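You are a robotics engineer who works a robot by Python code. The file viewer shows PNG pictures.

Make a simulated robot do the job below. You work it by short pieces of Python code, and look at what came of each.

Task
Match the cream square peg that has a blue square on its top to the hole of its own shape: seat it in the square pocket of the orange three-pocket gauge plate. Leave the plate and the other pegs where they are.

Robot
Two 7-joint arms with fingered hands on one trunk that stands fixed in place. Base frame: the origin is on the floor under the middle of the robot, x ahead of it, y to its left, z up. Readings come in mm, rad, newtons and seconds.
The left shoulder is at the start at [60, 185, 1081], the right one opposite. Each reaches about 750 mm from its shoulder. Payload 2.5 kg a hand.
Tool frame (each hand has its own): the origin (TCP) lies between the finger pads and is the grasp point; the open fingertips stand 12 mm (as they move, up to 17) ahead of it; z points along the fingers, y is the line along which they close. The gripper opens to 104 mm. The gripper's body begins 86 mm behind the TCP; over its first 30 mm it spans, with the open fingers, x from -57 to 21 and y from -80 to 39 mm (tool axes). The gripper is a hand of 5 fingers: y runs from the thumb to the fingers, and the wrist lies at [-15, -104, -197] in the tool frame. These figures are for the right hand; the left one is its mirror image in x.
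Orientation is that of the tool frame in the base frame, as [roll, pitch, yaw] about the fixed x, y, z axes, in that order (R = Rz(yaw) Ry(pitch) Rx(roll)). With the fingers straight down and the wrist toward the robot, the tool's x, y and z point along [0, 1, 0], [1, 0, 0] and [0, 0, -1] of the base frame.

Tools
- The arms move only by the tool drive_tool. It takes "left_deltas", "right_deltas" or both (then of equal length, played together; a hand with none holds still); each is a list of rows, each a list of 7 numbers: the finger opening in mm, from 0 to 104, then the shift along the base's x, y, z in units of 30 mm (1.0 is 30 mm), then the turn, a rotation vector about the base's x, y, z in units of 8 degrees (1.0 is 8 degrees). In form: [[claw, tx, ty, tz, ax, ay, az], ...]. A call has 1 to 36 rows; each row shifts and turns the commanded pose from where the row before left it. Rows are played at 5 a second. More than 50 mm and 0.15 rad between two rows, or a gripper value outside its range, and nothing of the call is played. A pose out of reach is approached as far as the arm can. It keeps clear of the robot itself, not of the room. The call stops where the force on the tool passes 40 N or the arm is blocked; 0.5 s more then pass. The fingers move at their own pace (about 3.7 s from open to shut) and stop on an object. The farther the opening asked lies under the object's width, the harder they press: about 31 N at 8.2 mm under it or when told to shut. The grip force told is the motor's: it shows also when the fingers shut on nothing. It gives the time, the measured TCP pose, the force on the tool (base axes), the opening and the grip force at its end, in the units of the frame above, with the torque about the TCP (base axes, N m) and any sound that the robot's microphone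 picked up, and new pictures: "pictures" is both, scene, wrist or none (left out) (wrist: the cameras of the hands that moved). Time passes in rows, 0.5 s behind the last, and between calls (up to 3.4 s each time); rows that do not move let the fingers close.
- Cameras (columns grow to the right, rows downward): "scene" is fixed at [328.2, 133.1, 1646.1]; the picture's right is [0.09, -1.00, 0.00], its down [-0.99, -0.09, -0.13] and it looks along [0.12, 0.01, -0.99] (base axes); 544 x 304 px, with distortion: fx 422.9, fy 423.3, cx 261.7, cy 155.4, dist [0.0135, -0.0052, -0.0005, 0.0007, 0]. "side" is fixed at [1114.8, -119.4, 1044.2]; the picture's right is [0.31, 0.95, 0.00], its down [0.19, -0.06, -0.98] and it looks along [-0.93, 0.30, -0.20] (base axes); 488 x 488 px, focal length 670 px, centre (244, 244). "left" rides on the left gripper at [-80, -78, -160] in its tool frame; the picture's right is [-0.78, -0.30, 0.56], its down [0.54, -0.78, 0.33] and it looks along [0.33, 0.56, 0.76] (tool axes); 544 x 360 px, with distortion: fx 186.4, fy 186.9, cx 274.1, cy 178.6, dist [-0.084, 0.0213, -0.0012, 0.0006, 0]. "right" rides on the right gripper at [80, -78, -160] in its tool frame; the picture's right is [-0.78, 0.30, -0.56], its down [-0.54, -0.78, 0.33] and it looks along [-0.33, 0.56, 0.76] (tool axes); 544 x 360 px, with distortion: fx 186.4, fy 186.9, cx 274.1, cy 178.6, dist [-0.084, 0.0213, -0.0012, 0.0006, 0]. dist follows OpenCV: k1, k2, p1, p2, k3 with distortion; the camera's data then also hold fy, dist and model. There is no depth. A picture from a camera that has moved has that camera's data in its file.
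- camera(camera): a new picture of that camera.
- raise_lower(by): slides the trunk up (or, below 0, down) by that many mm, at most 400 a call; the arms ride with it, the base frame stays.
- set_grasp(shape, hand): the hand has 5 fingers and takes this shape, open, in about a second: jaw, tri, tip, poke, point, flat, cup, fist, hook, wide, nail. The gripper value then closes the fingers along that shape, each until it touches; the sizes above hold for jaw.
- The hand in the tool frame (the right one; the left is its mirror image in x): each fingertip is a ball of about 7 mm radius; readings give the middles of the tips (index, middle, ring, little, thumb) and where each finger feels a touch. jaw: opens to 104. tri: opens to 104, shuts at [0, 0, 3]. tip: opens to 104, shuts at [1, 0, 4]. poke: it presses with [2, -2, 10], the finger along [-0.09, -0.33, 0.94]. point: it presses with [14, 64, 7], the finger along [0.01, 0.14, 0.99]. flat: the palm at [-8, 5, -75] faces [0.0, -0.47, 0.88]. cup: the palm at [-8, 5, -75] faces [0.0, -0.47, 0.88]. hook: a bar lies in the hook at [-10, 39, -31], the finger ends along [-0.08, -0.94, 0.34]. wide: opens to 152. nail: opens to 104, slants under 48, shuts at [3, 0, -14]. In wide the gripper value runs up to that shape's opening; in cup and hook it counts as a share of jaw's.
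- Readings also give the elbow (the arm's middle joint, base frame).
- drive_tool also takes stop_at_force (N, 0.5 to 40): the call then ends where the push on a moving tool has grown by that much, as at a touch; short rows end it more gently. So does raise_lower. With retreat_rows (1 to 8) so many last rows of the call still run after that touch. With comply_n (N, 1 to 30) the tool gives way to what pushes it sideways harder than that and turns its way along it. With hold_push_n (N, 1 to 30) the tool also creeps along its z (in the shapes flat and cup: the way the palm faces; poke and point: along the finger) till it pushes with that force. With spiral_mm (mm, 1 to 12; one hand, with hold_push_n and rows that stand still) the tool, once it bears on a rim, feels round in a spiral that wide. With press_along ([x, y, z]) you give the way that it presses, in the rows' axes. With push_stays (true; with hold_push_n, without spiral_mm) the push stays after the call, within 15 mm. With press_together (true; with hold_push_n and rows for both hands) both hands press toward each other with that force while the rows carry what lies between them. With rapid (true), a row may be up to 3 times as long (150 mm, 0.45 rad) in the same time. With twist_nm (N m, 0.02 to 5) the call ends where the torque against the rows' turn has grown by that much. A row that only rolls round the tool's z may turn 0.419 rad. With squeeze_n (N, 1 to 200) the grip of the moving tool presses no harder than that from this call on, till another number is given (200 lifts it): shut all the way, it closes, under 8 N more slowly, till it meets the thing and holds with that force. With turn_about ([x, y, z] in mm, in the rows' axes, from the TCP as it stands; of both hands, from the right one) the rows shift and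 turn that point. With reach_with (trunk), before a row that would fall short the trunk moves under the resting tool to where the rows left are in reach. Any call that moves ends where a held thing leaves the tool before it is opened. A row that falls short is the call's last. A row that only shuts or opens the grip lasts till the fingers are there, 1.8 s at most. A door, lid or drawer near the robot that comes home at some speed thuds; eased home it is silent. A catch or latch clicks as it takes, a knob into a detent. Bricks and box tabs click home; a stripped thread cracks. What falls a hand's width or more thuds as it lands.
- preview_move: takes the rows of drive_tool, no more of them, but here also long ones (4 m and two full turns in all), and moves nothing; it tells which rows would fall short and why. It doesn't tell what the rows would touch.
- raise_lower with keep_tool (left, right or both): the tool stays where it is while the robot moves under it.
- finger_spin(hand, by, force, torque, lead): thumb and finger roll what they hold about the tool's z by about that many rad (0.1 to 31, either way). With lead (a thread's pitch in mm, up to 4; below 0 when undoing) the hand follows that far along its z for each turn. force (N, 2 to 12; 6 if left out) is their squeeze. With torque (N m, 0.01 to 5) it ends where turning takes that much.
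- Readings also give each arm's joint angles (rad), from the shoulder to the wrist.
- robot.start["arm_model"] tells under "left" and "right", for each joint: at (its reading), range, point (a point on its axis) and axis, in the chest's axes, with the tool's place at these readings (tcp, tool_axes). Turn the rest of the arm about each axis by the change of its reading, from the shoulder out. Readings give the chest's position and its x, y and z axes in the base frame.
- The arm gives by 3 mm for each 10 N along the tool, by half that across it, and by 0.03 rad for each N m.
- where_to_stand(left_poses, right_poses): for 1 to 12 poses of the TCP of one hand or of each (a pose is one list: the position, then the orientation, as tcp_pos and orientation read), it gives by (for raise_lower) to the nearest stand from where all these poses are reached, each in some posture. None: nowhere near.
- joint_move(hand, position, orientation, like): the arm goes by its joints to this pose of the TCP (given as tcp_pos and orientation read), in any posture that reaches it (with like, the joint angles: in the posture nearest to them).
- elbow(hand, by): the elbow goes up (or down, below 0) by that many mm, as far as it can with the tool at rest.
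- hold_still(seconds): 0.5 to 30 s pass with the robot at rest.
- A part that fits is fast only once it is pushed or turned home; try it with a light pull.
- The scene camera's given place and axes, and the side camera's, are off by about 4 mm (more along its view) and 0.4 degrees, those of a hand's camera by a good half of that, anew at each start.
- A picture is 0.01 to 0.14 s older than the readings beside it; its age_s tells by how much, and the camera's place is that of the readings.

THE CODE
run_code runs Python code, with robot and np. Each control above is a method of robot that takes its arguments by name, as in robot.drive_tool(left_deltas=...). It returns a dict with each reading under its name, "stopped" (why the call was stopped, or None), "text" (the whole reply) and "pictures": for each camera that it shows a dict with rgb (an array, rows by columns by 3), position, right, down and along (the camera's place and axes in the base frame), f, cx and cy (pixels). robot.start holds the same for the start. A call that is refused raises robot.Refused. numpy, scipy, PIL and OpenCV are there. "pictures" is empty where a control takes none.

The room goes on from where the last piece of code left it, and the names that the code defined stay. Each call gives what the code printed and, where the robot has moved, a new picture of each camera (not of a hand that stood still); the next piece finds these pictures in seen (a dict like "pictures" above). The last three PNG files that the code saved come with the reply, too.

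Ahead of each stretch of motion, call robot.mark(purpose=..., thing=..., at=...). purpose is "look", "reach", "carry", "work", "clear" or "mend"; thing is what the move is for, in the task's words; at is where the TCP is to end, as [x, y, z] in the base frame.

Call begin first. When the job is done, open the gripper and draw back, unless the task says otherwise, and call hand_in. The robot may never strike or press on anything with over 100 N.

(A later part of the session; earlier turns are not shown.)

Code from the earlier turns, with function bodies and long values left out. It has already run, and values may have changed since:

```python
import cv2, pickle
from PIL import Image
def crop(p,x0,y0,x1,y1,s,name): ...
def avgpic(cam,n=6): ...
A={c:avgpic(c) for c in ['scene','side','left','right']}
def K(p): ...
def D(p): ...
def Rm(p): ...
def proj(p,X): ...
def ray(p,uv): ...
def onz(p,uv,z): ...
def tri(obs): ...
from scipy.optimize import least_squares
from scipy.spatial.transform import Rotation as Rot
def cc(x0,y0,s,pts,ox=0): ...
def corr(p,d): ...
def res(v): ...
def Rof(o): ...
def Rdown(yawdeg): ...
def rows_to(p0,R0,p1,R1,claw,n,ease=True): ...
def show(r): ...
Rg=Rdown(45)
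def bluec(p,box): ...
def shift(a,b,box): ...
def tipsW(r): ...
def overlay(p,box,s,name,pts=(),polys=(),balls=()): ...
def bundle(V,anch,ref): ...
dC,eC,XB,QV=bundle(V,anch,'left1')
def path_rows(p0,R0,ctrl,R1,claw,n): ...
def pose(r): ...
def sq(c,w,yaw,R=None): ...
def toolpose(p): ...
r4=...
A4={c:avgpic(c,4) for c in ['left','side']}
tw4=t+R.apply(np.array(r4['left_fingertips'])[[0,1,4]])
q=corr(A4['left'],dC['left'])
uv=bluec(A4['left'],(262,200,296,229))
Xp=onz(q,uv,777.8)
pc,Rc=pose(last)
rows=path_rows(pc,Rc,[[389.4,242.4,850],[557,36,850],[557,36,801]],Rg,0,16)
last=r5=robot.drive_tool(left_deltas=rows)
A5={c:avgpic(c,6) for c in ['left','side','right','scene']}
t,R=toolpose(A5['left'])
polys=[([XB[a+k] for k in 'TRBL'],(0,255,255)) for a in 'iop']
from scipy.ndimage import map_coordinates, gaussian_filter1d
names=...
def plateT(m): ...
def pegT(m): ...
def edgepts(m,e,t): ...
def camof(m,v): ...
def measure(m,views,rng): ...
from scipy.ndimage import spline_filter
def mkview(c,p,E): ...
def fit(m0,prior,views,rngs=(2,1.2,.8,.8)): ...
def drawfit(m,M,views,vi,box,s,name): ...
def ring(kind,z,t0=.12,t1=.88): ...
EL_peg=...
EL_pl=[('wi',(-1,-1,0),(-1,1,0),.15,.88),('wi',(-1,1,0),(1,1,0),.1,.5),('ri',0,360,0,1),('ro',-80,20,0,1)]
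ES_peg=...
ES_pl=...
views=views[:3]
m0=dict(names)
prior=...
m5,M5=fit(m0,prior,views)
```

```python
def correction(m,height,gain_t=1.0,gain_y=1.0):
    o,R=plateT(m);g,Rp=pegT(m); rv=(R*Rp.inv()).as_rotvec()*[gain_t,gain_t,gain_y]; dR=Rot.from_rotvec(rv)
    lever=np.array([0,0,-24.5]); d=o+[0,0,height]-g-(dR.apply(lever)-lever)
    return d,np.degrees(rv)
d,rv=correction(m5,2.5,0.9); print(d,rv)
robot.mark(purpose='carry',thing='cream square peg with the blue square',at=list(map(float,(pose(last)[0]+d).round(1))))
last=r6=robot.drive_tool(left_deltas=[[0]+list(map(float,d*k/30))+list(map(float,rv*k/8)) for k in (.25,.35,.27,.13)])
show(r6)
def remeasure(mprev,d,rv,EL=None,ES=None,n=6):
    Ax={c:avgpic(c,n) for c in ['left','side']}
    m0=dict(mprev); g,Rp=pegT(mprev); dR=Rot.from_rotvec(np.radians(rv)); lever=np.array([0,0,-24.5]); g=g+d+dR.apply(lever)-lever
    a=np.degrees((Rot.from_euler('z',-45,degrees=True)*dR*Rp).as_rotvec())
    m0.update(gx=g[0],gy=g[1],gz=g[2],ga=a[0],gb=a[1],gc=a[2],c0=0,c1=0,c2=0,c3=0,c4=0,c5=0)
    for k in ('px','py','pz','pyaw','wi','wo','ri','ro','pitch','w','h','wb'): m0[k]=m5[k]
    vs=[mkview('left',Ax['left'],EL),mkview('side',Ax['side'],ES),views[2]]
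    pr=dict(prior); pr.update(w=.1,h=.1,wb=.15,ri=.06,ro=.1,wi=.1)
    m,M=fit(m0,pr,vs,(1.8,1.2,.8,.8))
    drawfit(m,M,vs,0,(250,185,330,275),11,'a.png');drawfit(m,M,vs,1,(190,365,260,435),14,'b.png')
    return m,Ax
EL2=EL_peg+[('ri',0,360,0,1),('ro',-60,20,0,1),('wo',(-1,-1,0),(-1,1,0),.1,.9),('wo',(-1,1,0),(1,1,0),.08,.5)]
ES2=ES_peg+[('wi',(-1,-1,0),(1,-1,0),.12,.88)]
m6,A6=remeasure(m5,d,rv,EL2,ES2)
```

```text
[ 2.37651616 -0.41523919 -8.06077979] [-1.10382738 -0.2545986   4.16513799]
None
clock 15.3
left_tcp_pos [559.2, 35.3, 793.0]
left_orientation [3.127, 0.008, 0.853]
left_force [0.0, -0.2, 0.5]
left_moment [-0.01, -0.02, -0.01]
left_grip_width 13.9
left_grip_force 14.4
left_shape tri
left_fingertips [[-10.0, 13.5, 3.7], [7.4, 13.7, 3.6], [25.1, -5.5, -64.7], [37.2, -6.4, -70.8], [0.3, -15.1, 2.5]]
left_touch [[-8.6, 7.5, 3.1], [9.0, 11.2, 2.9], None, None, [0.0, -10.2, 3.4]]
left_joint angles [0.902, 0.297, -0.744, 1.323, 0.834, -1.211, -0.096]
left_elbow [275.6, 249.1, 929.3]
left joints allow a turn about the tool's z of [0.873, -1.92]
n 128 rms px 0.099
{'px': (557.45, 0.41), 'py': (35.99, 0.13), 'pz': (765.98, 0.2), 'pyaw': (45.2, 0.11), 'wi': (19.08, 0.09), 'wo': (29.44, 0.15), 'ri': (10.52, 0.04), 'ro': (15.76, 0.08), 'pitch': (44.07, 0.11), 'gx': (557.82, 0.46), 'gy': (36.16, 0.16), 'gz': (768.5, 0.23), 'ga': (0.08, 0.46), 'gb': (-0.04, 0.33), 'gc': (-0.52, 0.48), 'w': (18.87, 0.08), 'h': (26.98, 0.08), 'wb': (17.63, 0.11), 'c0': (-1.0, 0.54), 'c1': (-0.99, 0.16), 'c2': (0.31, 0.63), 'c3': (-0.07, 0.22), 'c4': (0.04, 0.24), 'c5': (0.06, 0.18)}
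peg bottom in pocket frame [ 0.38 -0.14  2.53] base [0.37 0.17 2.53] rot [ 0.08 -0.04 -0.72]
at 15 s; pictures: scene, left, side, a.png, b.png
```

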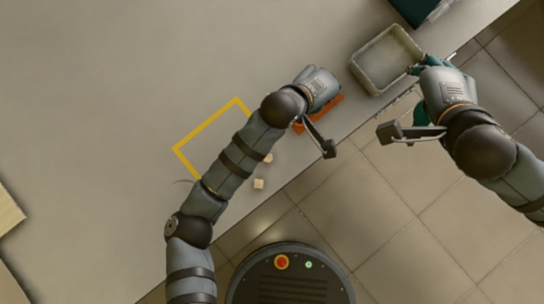

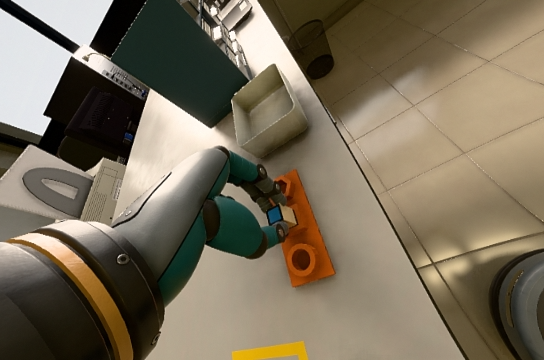

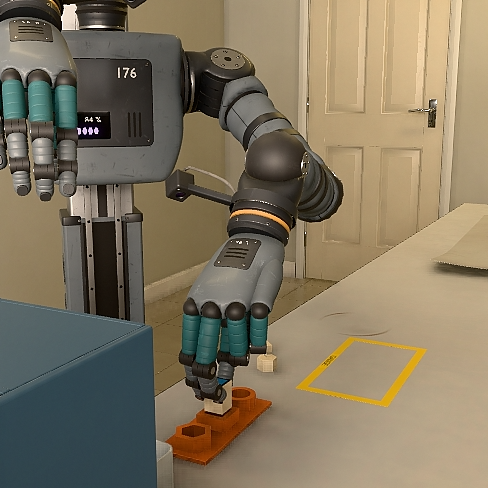

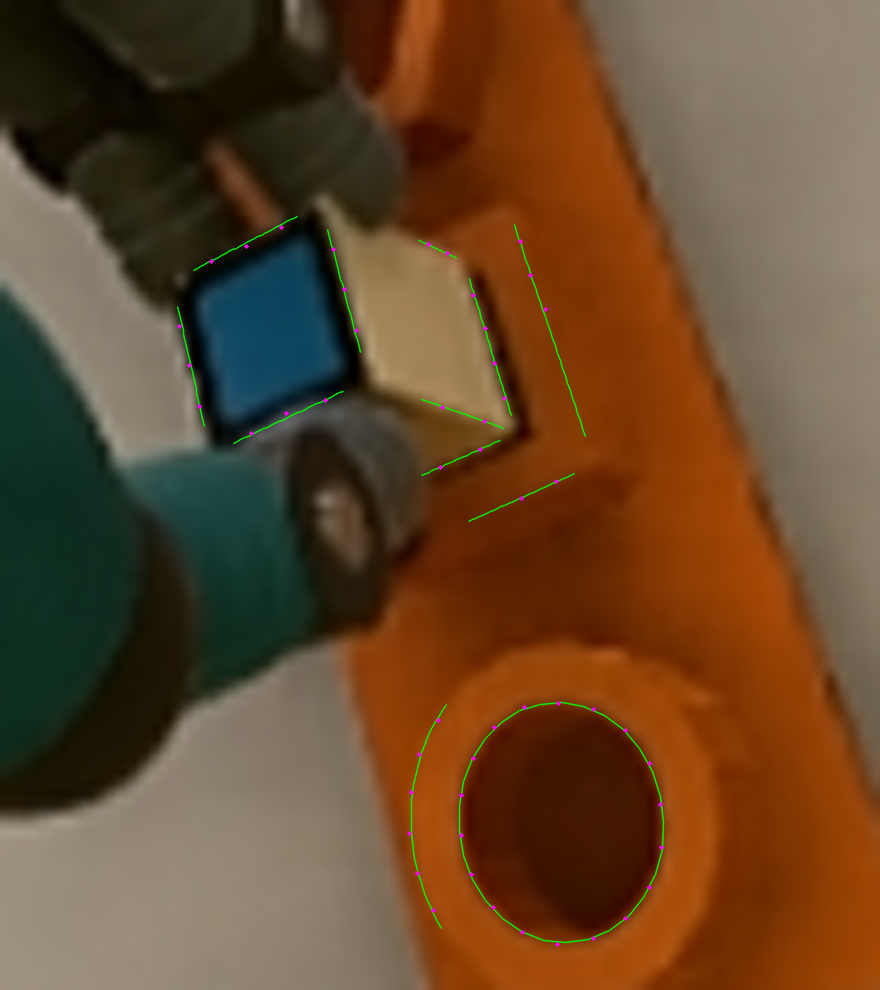

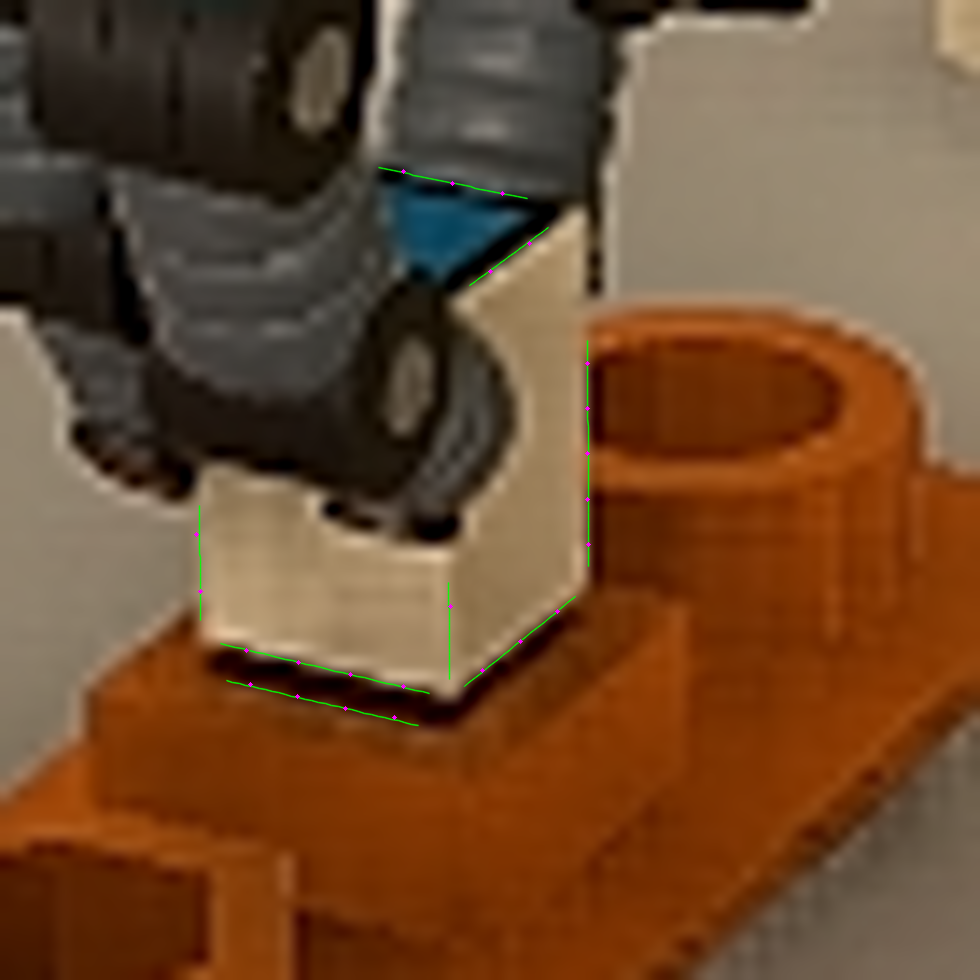

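```python
d,rv=correction(m6,1.8,0.0,0.85); print(d,rv)
robot.mark(purpose='carry',thing='cream square peg with the blue square',at=[558.8,35.1,778.0])
rows=[[0]+list(map(float,d/30))+list(map(float,rv/8))]+[[0,0,0,-z/30,0,0,0] for z in (.7,.8,.8,1,1.2,1.5,1.8,1.8,1.8,1.5,1.2,1)]
last=r7=robot.drive_tool(left_deltas=rows,stop_at_force=3.5)
show(r7)
A7={c:avgpic(c,6) for c in ['left','side']}
crop(A7['left'],250,185,330,275,11,'a.png');crop(A7['side'],190,365,260,435,14,'b.png')
```

```text
[-0.37187589 -0.17117973 -0.72603757] [-0.         -0.          0.61332054]
stopped in row 8 (left hand): the force on the tool changed by as much as was asked; the commanded pose now lies on the row's line, as far along as the tool got
clock 17.4
left_tcp_pos [559.8, 36.2, 791.1]
left_orientation [3.129, 0.008, 0.863]
left_force [0.4, 0.1, 0.8]
left_moment [-0.01, -0.05, -0.03]
left_grip_width 14.0
left_grip_force 13.7
left_shape tri
left_fingertips [[-10.0, 13.5, 3.7], [8.8, 14.5, 4.2], [25.5, -3.1, -64.6], [37.2, -6.4, -70.8], [0.3, -15.1, 2.5]]
left_touch [[-8.9, 8.3, 3.9], [9.5, 8.8, 3.1], None, None, [-0.4, -9.6, 2.6]]
left_joint angles [0.899, 0.293, -0.744, 1.318, 0.827, -1.208, -0.091]
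left_elbow [277.0, 250.1, 927.0]
left joints allow a turn about the tool's z of [0.873, -1.92]
at 17 s; pictures: scene, side, a.png, b.png
```

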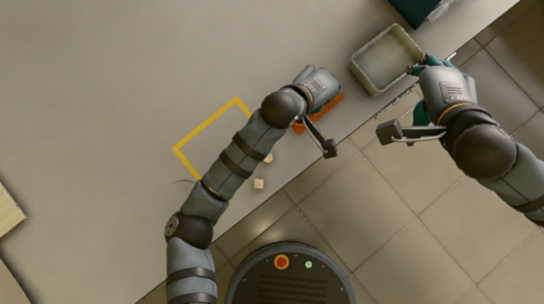

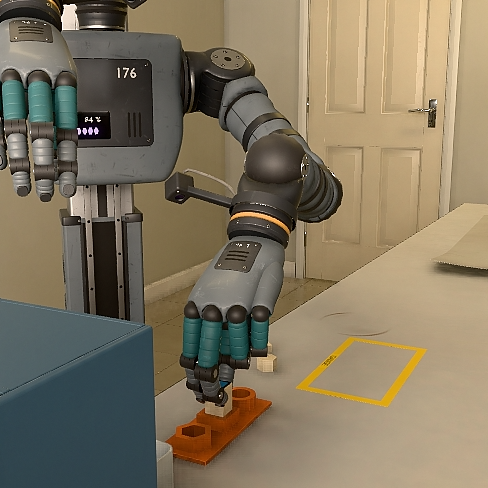

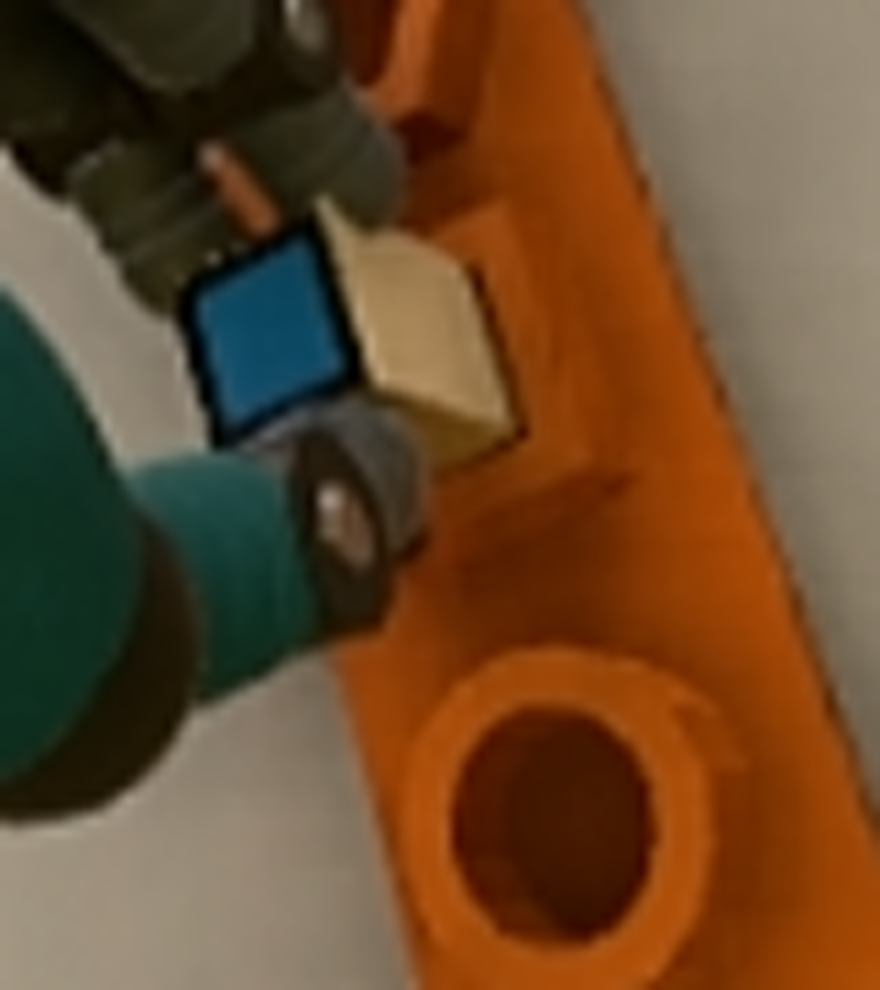

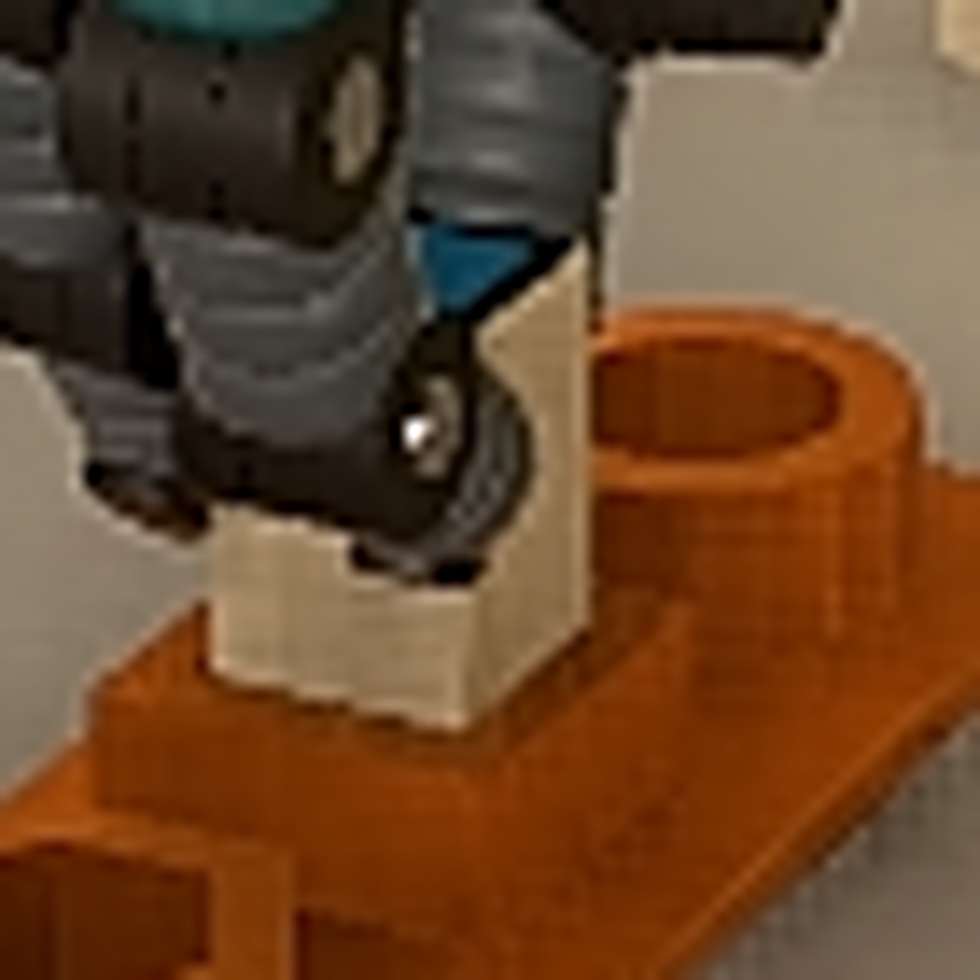

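```python
m7,A7=remeasure(m6,np.array([.5,.6,-2.4]),np.array([0,0,.6]),EL2,ES_peg)
print(robot.preview_move(left_deltas=[[0,0,0,0,0,0,0]])['text'],tipsW(r7).round(1))
print(shift(A['side'],A7['side'],(175,432,240,470)))
```

```text
n 128 rms px 0.132
{'px': (557.42, 0.42), 'py': (35.99, 0.14), 'pz': (765.96, 0.21), 'pyaw': (45.19, 0.11), 'wi': (19.11, 0.09), 'wo': (29.41, 0.15), 'ri': (10.52, 0.04), 'ro': (15.74, 0.07), 'pitch': (44.08, 0.11), 'gx': (558.28, 0.46), 'gy': (36.4, 0.16), 'gz': (766.26, 0.23), 'ga': (0.21, 0.57), 'gb': (0.47, 0.38), 'gc': (1.84, 0.53), 'w': (18.75, 0.11), 'h': (26.96, 0.1), 'wb': (17.67, 0.13), 'c0': (-1.24, 0.55), 'c1': (-0.7, 0.16), 'c2': (0.52, 0.64), 'c3': (-0.14, 0.26), 'c4': (0.05, 0.25), 'c5': (0.19, 0.21)}
peg bottom in pocket frame [ 0.9  -0.32  0.3 ] base [0.86 0.41 0.3 ] rot [0.21 0.47 1.64]
every row is in reach
left fingertips at the last pose, as now bent (base frame): [[564.0, 20.0, 786.0], [576.0, 33.0, 786.0], [572.0, 58.0, 855.0], [578.0, 68.0, 861.0], [548.0, 45.0, 787.0]] [[563.6  19.8 787.7]
 [576.6  33.4 787. ]
 [573.7  58.5 855.4]
 [578.8  69.6 861.5]
 [548.5  46.2 788.4]]
(0.9725, array([-0.131,  0.301], dtype=float32))
at 17 s; pictures: scene, side, a.png, b.png
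```

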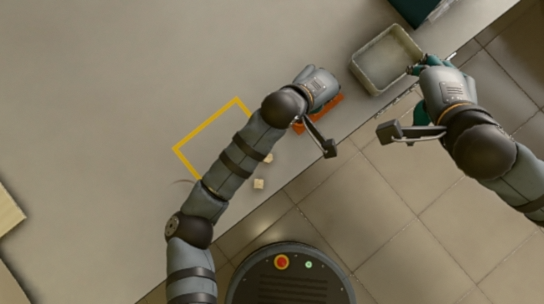

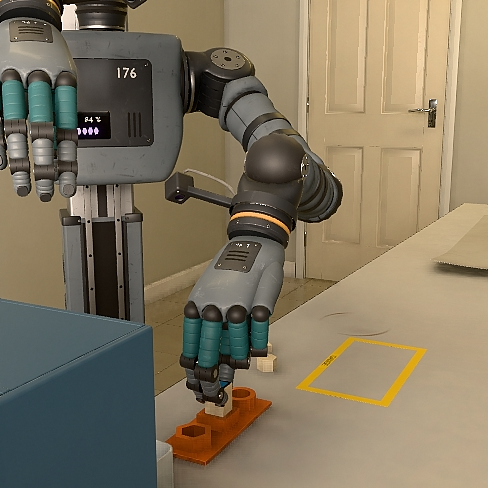

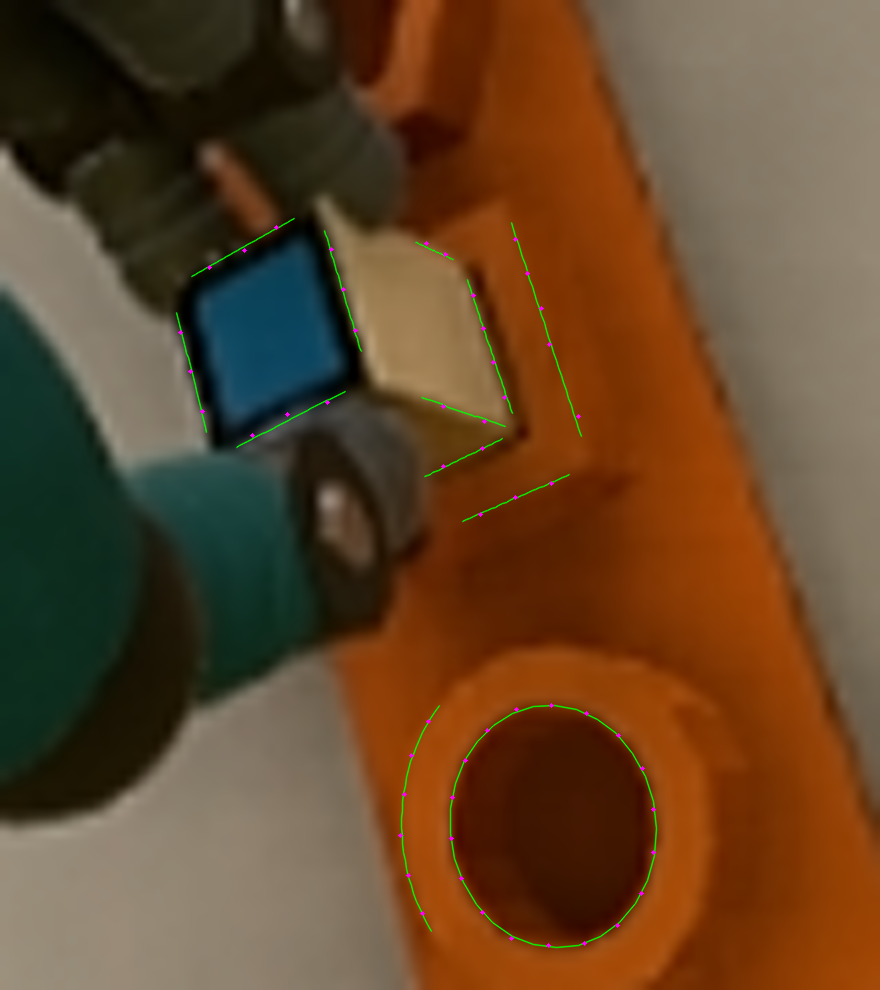

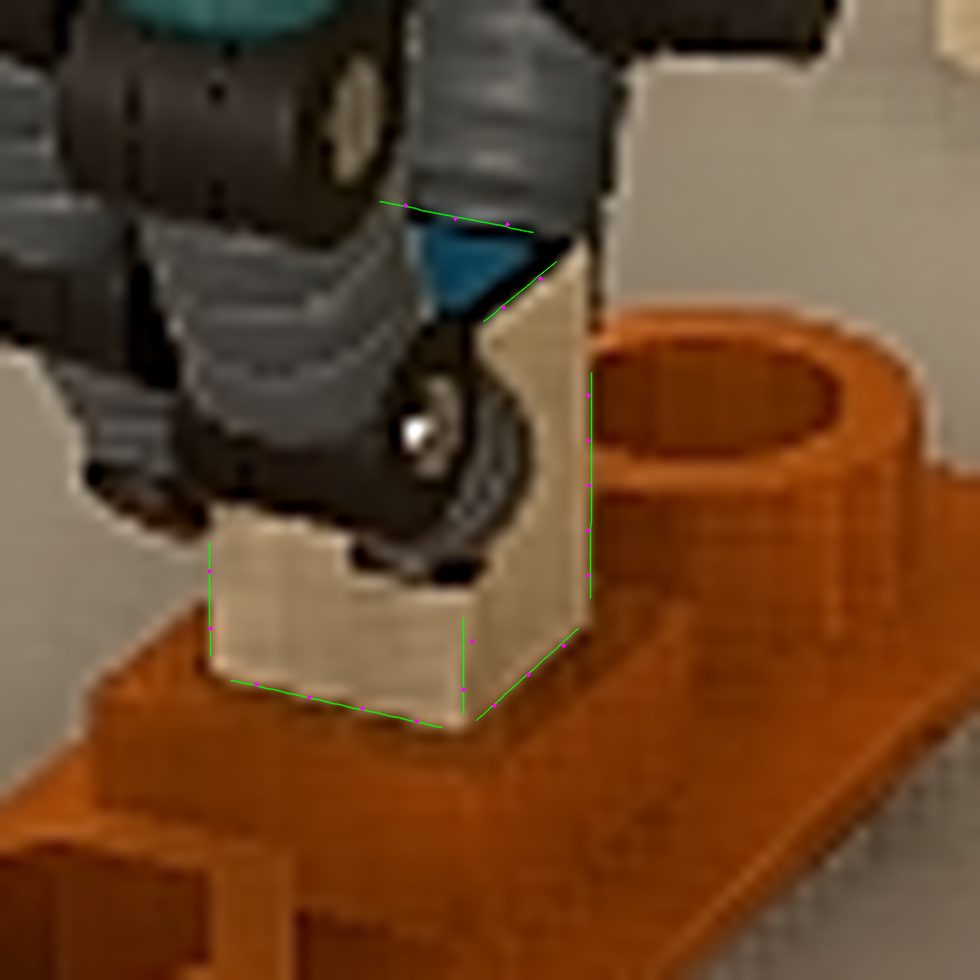

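```python
def ecc(a,b,box):
    x0,y0,x1,y1=box
    f=lambda p:(p['f32'][y0:y1,x0:x1,2]-0.6*p['f32'][y0:y1,x0:x1,0]).astype(np.float32)
    w=np.eye(2,3,dtype=np.float32); c,w=cv2.findTransformECC(f(a),f(b),w,cv2.MOTION_EUCLIDEAN,(3,200,1e-7),None,1); return round(c,4),np.degrees(np.arctan2(w[1,0],w[0,0])).round(2),w[:,2].round(2)
print(ecc(A5['left'],A6['left'],(265,204,285,227)),ecc(A6['left'],A7['left'],(265,204,285,227)))
d=np.array([-.9,-.43,0]);rv=np.array([0,0,-1.2])
robot.mark(purpose='work',thing='cream square peg with the blue square',at=[558.9,35.8,791.0])
last=r8=robot.drive_tool(left_deltas=[[0]+list(map(float,d/60))+list(map(float,rv/16))]*2)
show(r8)
m8,A8=remeasure(m7,d,rv,EL2,ES_peg)
print(ecc(A7['left'],A8['left'],(265,204,285,227)))
```

```text
(0.9989, np.float32(-0.14), array([0.  , 0.03], dtype=float32)) (0.9966, np.float32(-0.6), array([-0.09,  0.28], dtype=float32))
None
clock 18.0
left_tcp_pos [558.6, 35.1, 790.3]
left_orientation [3.129, 0.007, 0.843]
left_force [0.2, 0.4, 2.5]
left_moment [-0.01, 0.03, -0.02]
left_grip_width 14.0
left_grip_force 13.9
left_shape tri
left_fingertips [[-10.0, 13.5, 3.7], [8.8, 14.5, 4.2], [25.5, -3.1, -64.6], [37.2, -6.4, -70.8], [0.3, -15.1, 2.5]]
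left_touch [[-8.3, 8.4, 3.8], [8.7, 9.1, 4.2], None, None, [-0.8, -9.9, 3.0]]
left_joint angles [0.899, 0.295, -0.744, 1.318, 0.84, -1.208, -0.108]
left_elbow [274.1, 252.4, 928.3]
left joints allow a turn about the tool's z of [0.873, -1.92]
n 127 rms px 0.106
{'px': (557.46, 0.42), 'py': (35.96, 0.13), 'pz': (765.98, 0.21), 'pyaw': (45.18, 0.11), 'wi': (19.1, 0.09), 'wo': (29.48, 0.15), 'ri': (10.52, 0.04), 'ro': (15.75, 0.08), 'pitch': (44.06, 0.11), 'gx': (556.69, 0.46), 'gy': (35.92, 0.16), 'gz': (766.1, 0.23), 'ga': (0.81, 0.5), 'gb': (0.54, 0.35), 'gc': (1.12, 0.46), 'w': (18.81, 0.09), 'h': (26.96, 0.09), 'wb': (17.64, 0.12), 'c0': (-1.97, 0.55), 'c1': (-0.34, 0.16), 'c2': (-0.78, 0.64), 'c3': (-0.15, 0.26), 'c4': (0.02, 0.24), 'c5': (0.4, 0.24)}
peg bottom in pocket frame [-0.58  0.52  0.12] base [-0.77 -0.04  0.12] rot [0.81 0.54 0.94]
(0.9985, np.float32(0.07), array([-0.08, -0.04], dtype=float32))
at 18 s; pictures: scene, side, a.png, b.png
```

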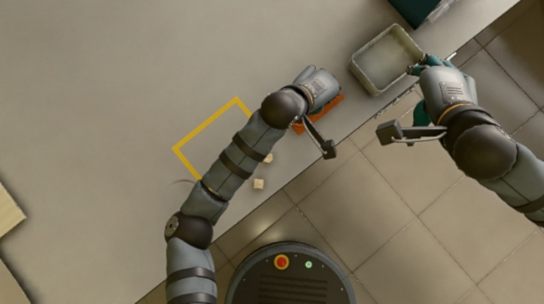

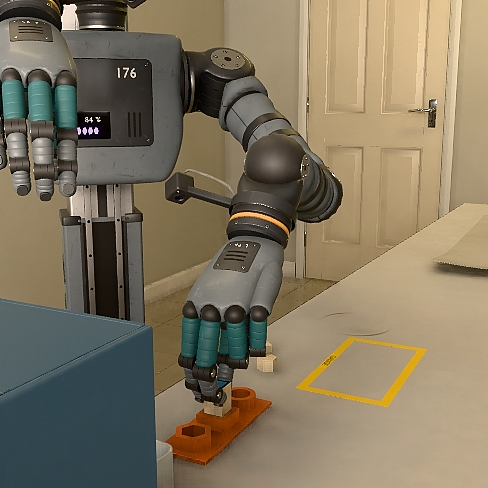

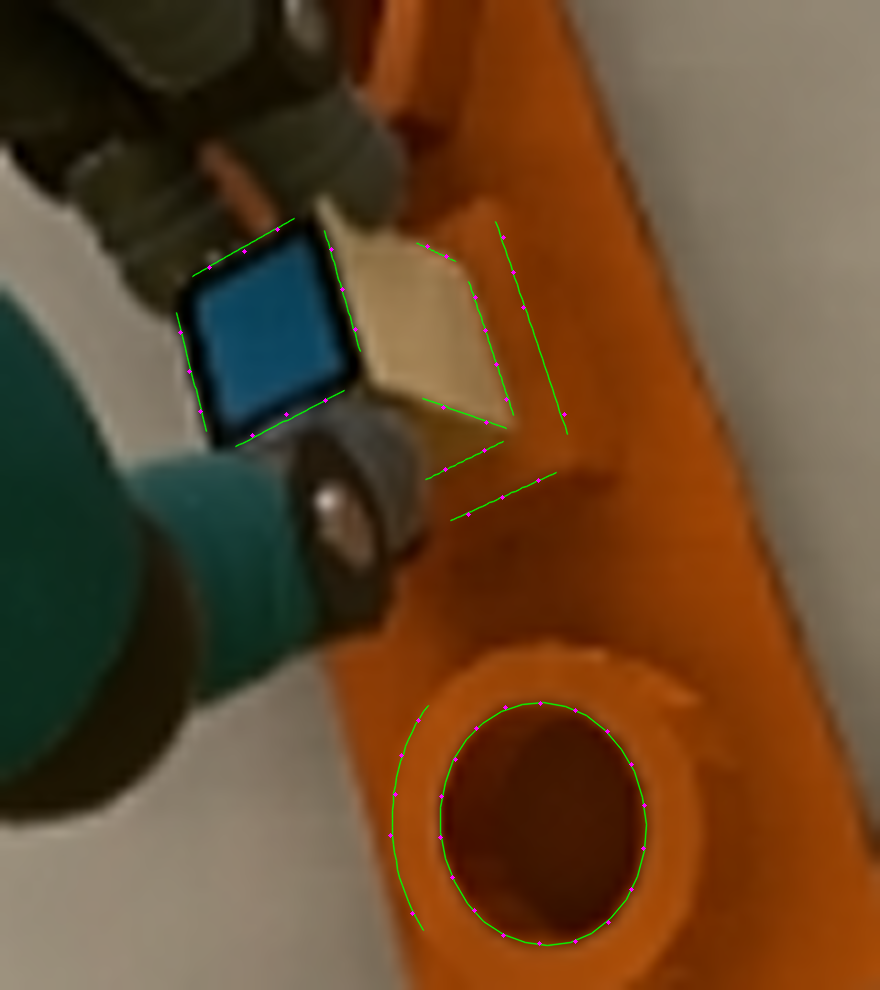

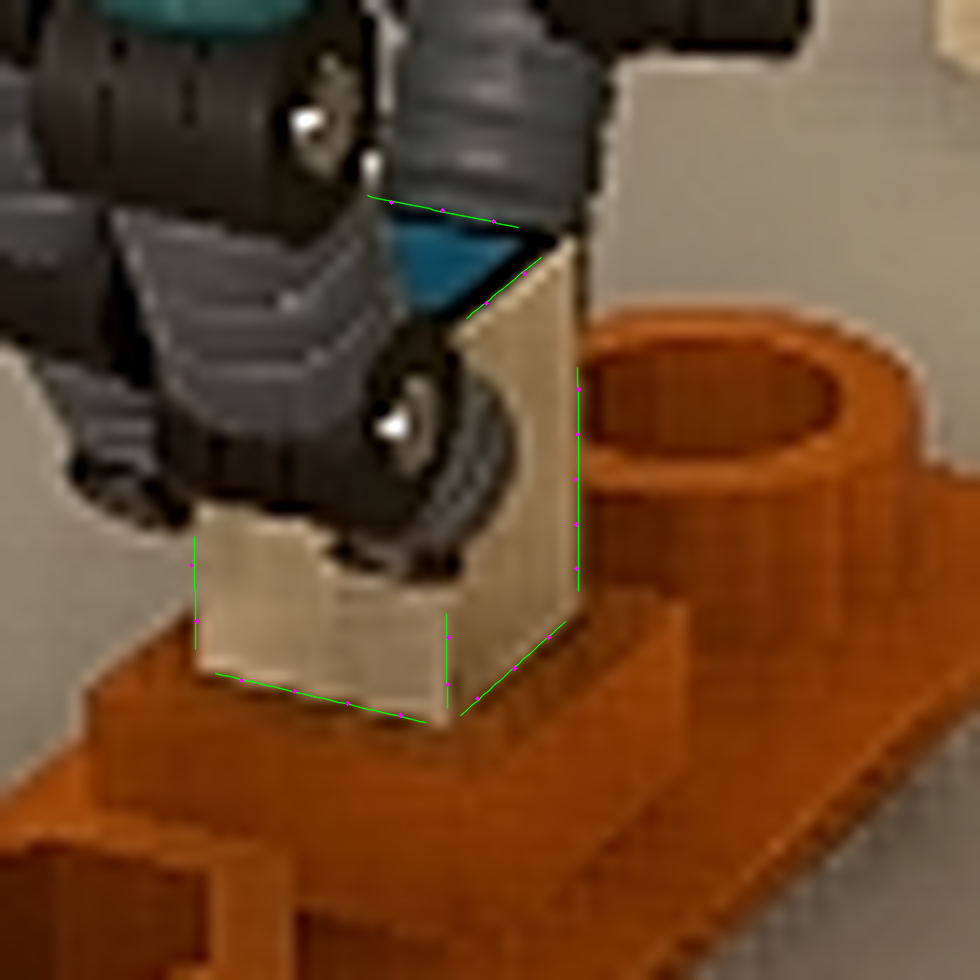

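```python
d=np.array([.72,.05,0]);rv=np.array([0,0,-.75])
robot.mark(purpose='work',thing='cream square peg with the blue square',at=[559.3,35.2,778.3])
last=r9=robot.drive_tool(left_deltas=[[0]+list(map(float,d/30/6))+list(map(float,rv/8*k)) for k in (.4,.35,.25,0,0,0)],hold_push_n=3)
show(r9)
m9,A9=remeasure(m8,d+[0,0,r9['left_tcp_pos'][2]-r8['left_tcp_pos'][2]],rv,EL2,ES_peg)
print(ecc(A8['left'],A9['left'],(265,204,285,227)))
```

```text
None
clock 19.3
left_tcp_pos [559.0, 35.1, 790.1]
left_orientation [3.129, 0.007, 0.838]
left_force [-0.5, -0.7, 3.0]
left_moment [0.03, 0.01, 0.02]
left_grip_width 14.0
left_grip_force 14.3
left_shape tri
left_fingertips [[-10.0, 13.5, 3.7], [8.8, 14.5, 4.2], [25.5, -3.1, -64.6], [37.2, -6.4, -70.8], [0.3, -15.1, 2.5]]
left_touch [[-9.0, 8.0, 3.7], [8.8, 8.9, 4.0], None, None, [-0.5, -10.2, 3.0]]
left_joint angles [0.902, 0.293, -0.744, 1.307, 0.846, -1.206, -0.124]
left_elbow [277.0, 247.4, 928.2]
left joints allow a turn about the tool's z of [0.698, -1.92]
n 123 rms px 0.114
{'px': (557.44, 0.41), 'py': (35.98, 0.14), 'pz': (765.96, 0.21), 'pyaw': (45.19, 0.11), 'wi': (19.1, 0.09), 'wo': (29.43, 0.15), 'ri': (10.51, 0.04), 'ro': (15.77, 0.08), 'pitch': (44.07, 0.11), 'gx': (556.7, 0.46), 'gy': (35.78, 0.16), 'gz': (766.16, 0.23), 'ga': (1.19, 0.54), 'gb': (1.07, 0.36), 'gc': (1.05, 0.55), 'w': (18.76, 0.11), 'h': (26.96, 0.09), 'wb': (17.67, 0.12), 'c0': (-1.15, 0.55), 'c1': (0.26, 0.17), 'c2': (0.38, 0.63), 'c3': (-0.06, 0.22), 'c4': (0.07, 0.25), 'c5': (0.18, 0.23)}
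peg bottom in pocket frame [-0.67  0.39  0.2 ] base [-0.75 -0.2   0.2 ] rot [1.2  1.07 0.86]
(0.9985, np.float32(-0.08), array([-0.1,  0. ], dtype=float32))
at 19 s; pictures: scene, side, a.png, b.png
```

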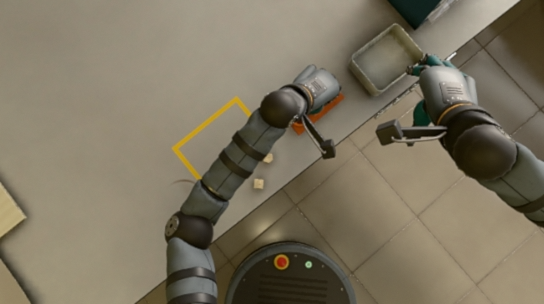

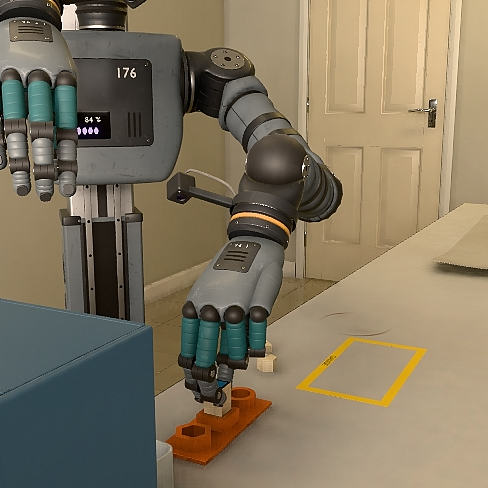

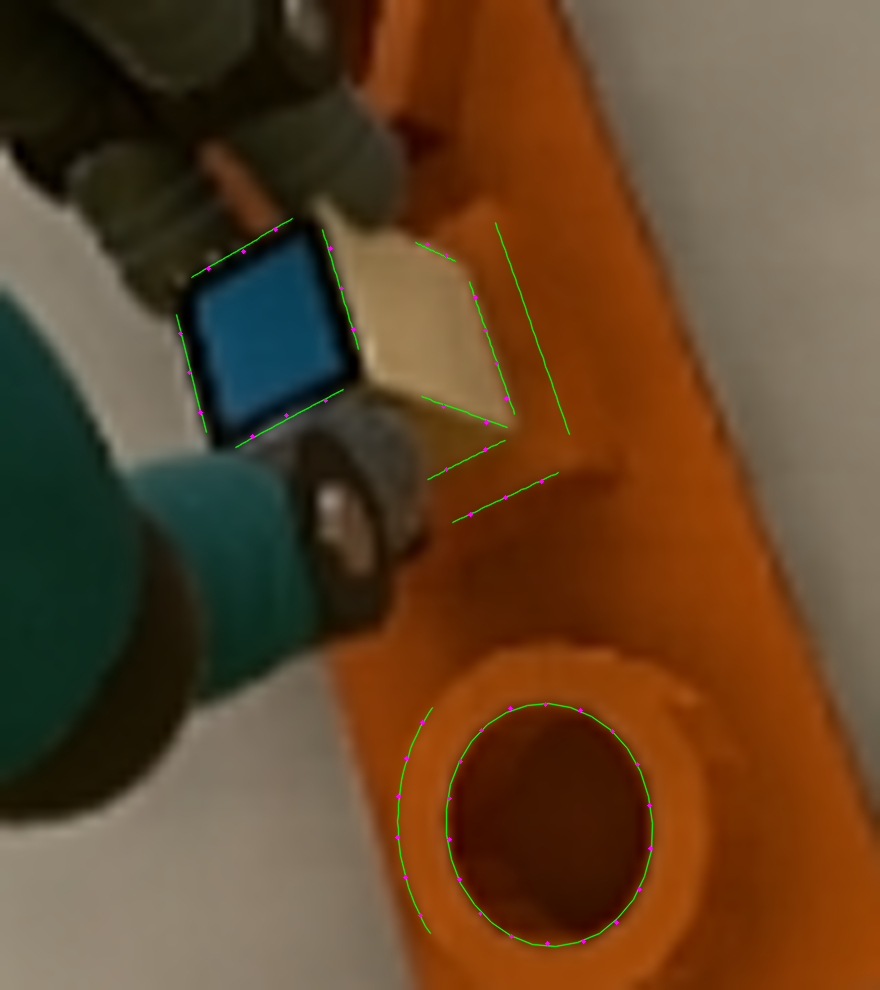

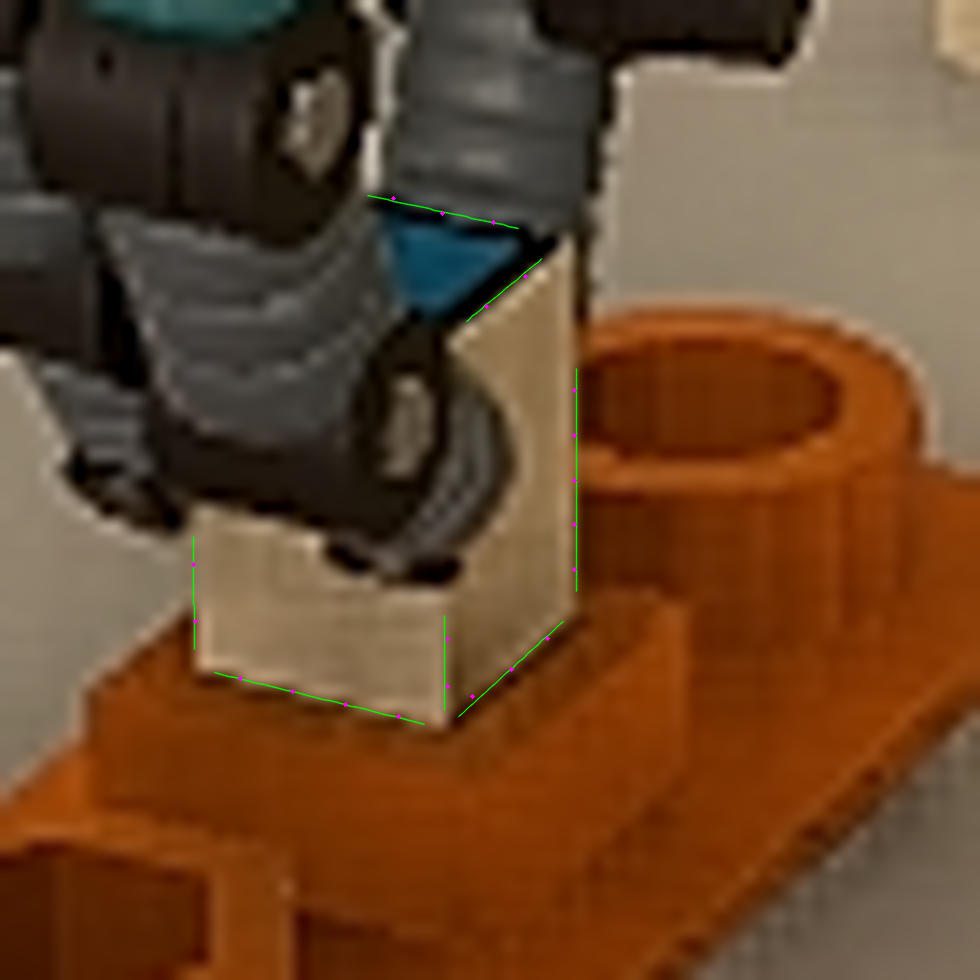

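```python
d=np.array([.9,.35,0]);rv=np.array([0,0,-.5])
last=r10=robot.drive_tool(left_deltas=[[0]+list(map(float,d/30/6))+list(map(float,rv/8*k)) for k in (.4,.35,.25,0,0,0)],hold_push_n=2)
show(r10)
m10,A10=remeasure(m9,d*.5+[0,0,r10['left_tcp_pos'][2]-r9['left_tcp_pos'][2]],rv,EL2,ES_peg)
print(ecc(A9['left'],A10['left'],(265,204,285,227)))
```

```text
None
clock 20.7
left_tcp_pos [559.1, 35.5, 790.2]
left_orientation [3.129, 0.007, 0.828]
left_force [-0.3, -0.5, 2.7]
left_moment [0.04, -0.02, -0.02]
left_grip_width 13.5
left_grip_force 13.7
left_shape tri
left_fingertips [[-10.0, 13.5, 3.7], [8.8, 14.5, 4.2], [25.5, -3.1, -64.6], [37.2, -6.4, -70.8], [0.3, -15.1, 2.5]]
left_touch [[-9.2, 8.1, 4.3], [8.4, 8.9, 4.8], None, None, [0.0, -10.1, 3.0]]
left_joint angles [0.904, 0.293, -0.742, 1.304, 0.855, -1.206, -0.136]
left_elbow [274.8, 251.8, 932.0]
left joints allow a turn about the tool's z of [0.698, -1.92]
n 125 rms px 0.102
{'px': (557.38, 0.41), 'py': (36.0, 0.14), 'pz': (765.94, 0.2), 'pyaw': (45.17, 0.11), 'wi': (19.11, 0.09), 'wo': (29.44, 0.15), 'ri': (10.52, 0.04), 'ro': (15.75, 0.08), 'pitch': (44.09, 0.11), 'gx': (556.82, 0.46), 'gy': (36.69, 0.16), 'gz': (765.95, 0.23), 'ga': (1.51, 0.51), 'gb': (0.36, 0.37), 'gc': (-0.87, 0.45), 'w': (18.67, 0.12), 'h': (26.97, 0.09), 'wb': (17.63, 0.12), 'c0': (-0.23, 0.55), 'c1': (-0.44, 0.17), 'c2': (0.14, 0.66), 'c3': (-0.26, 0.31), 'c4': (0.02, 0.24), 'c5': (0.21, 0.22)}
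peg bottom in pocket frame [0.1  0.89 0.01] base [-0.56  0.7   0.01] rot [ 1.51  0.35 -1.04]
(0.9977, np.float32(0.76), array([ 0.18, -0.01], dtype=float32))
at 21 s; pictures: scene, side, a.png, b.png
```

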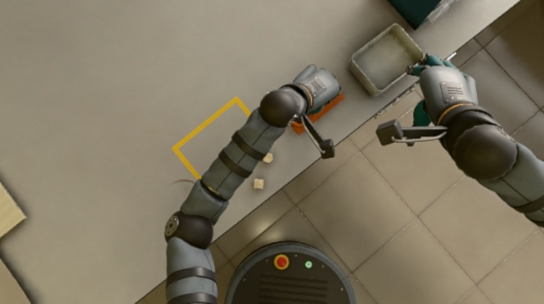

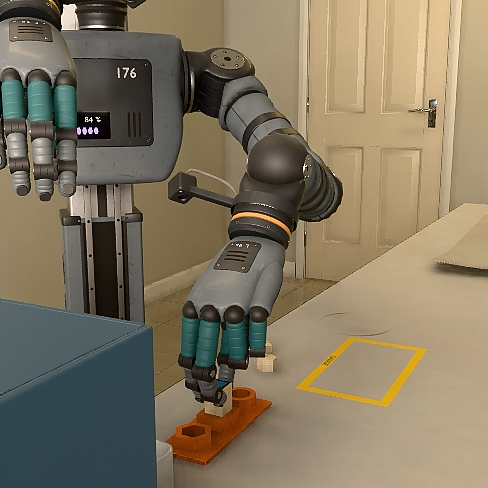

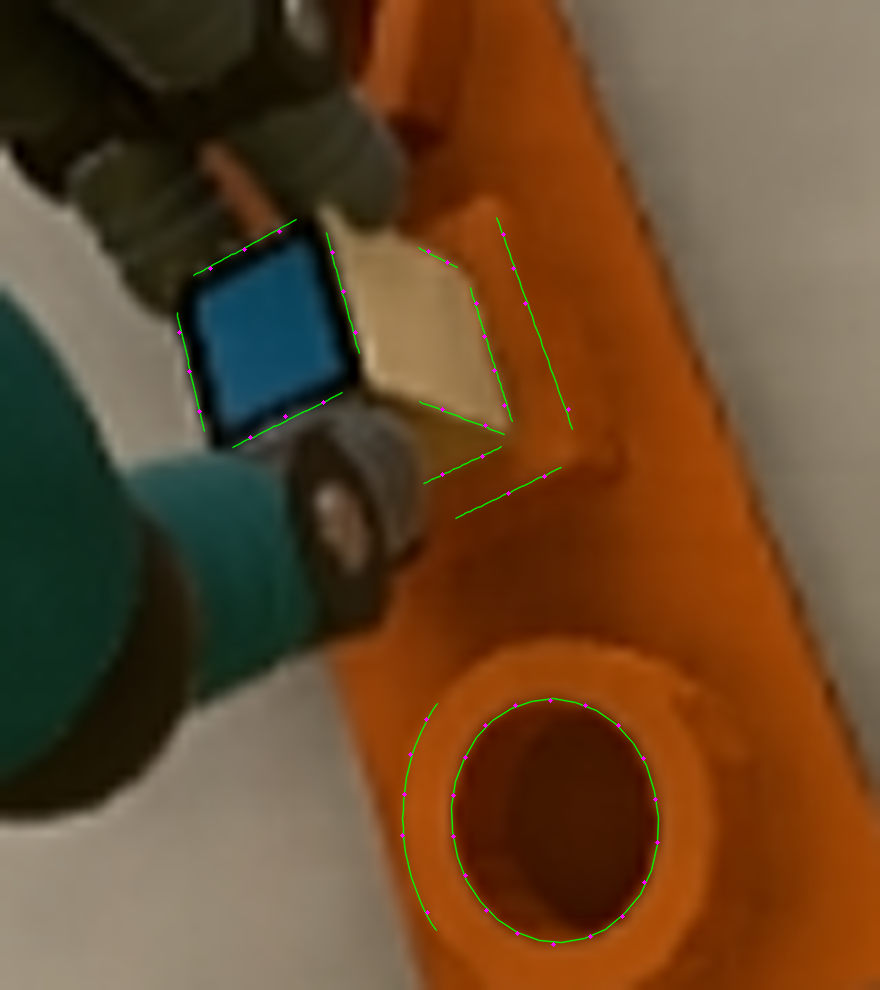

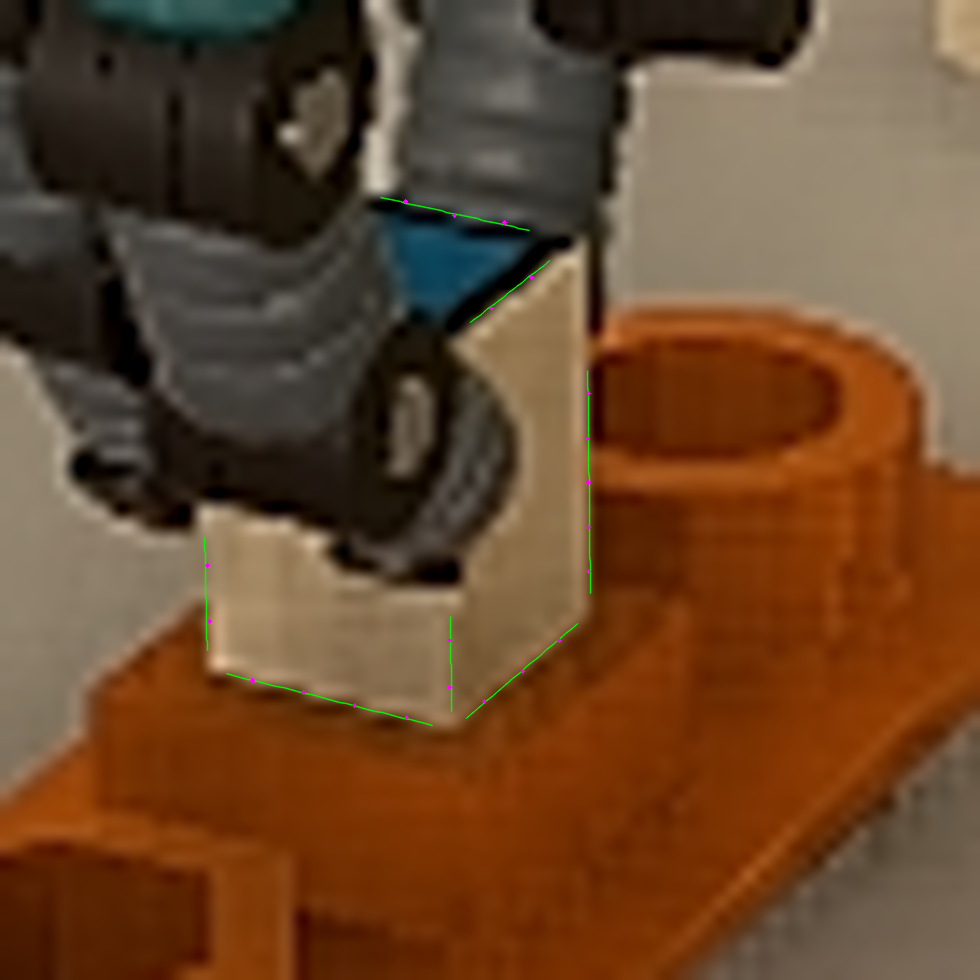

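```python
d=np.array([.8,-.8,0]);rv=np.array([0,0,.4])
last=r11=robot.drive_tool(left_deltas=[[0]+list(map(float,d/30/6))+list(map(float,rv/8*k)) for k in (.4,.35,.25,0,0,0)],hold_push_n=2.5)
show(r11)
m11,A11=remeasure(m10,d*.6+[0,0,r11['left_tcp_pos'][2]-r10['left_tcp_pos'][2]],rv,EL2,ES_peg)
print(ecc(A10['left'],A11['left'],(265,204,285,227)))
```

```text
None
clock 22.1
left_tcp_pos [559.9, 35.5, 791.1]
left_orientation [3.129, 0.007, 0.828]
left_force [-0.3, -1.0, 1.5]
left_moment [0.03, 0.0, -0.02]
left_grip_width 13.5
left_grip_force 14.2
left_shape tri
left_fingertips [[-10.0, 13.5, 3.7], [8.8, 14.5, 4.2], [25.5, -3.1, -64.6], [37.2, -6.4, -70.8], [0.3, -15.1, 2.5]]
left_touch [[-8.6, 8.3, 4.0], [9.2, 9.0, 4.2], None, None, [-0.1, -9.7, 3.2]]
left_joint angles [0.909, 0.29, -0.744, 1.293, 0.855, -1.206, -0.14]
left_elbow [277.2, 246.8, 930.2]
left joints allow a turn about the tool's z of [0.698, -1.92]
n 126 rms px 0.125
{'px': (557.5, 0.42), 'py': (36.0, 0.14), 'pz': (765.99, 0.21), 'pyaw': (45.2, 0.11), 'wi': (19.1, 0.09), 'wo': (29.39, 0.15), 'ri': (10.51, 0.04), 'ro': (15.74, 0.07), 'pitch': (44.08, 0.11), 'gx': (557.54, 0.48), 'gy': (36.87, 0.17), 'gz': (765.72, 0.24), 'ga': (1.5, 0.56), 'gb': (0.15, 0.42), 'gc': (0.19, 0.44), 'w': (18.91, 0.08), 'h': (26.96, 0.1), 'wb': (17.64, 0.12), 'c0': (-2.75, 0.56), 'c1': (-1.22, 0.17), 'c2': (0.58, 0.68), 'c3': (-0.31, 0.37), 'c4': (0.07, 0.25), 'c5': (0.66, 0.28)}
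peg bottom in pocket frame [ 0.64  0.59 -0.28] base [ 0.03  0.87 -0.28] rot [ 1.5   0.15 -0.  ]
(0.9982, np.float32(0.01), array([0.02, 0.08], dtype=float32))
at 22 s; pictures: scene, side, a.png, b.png
```

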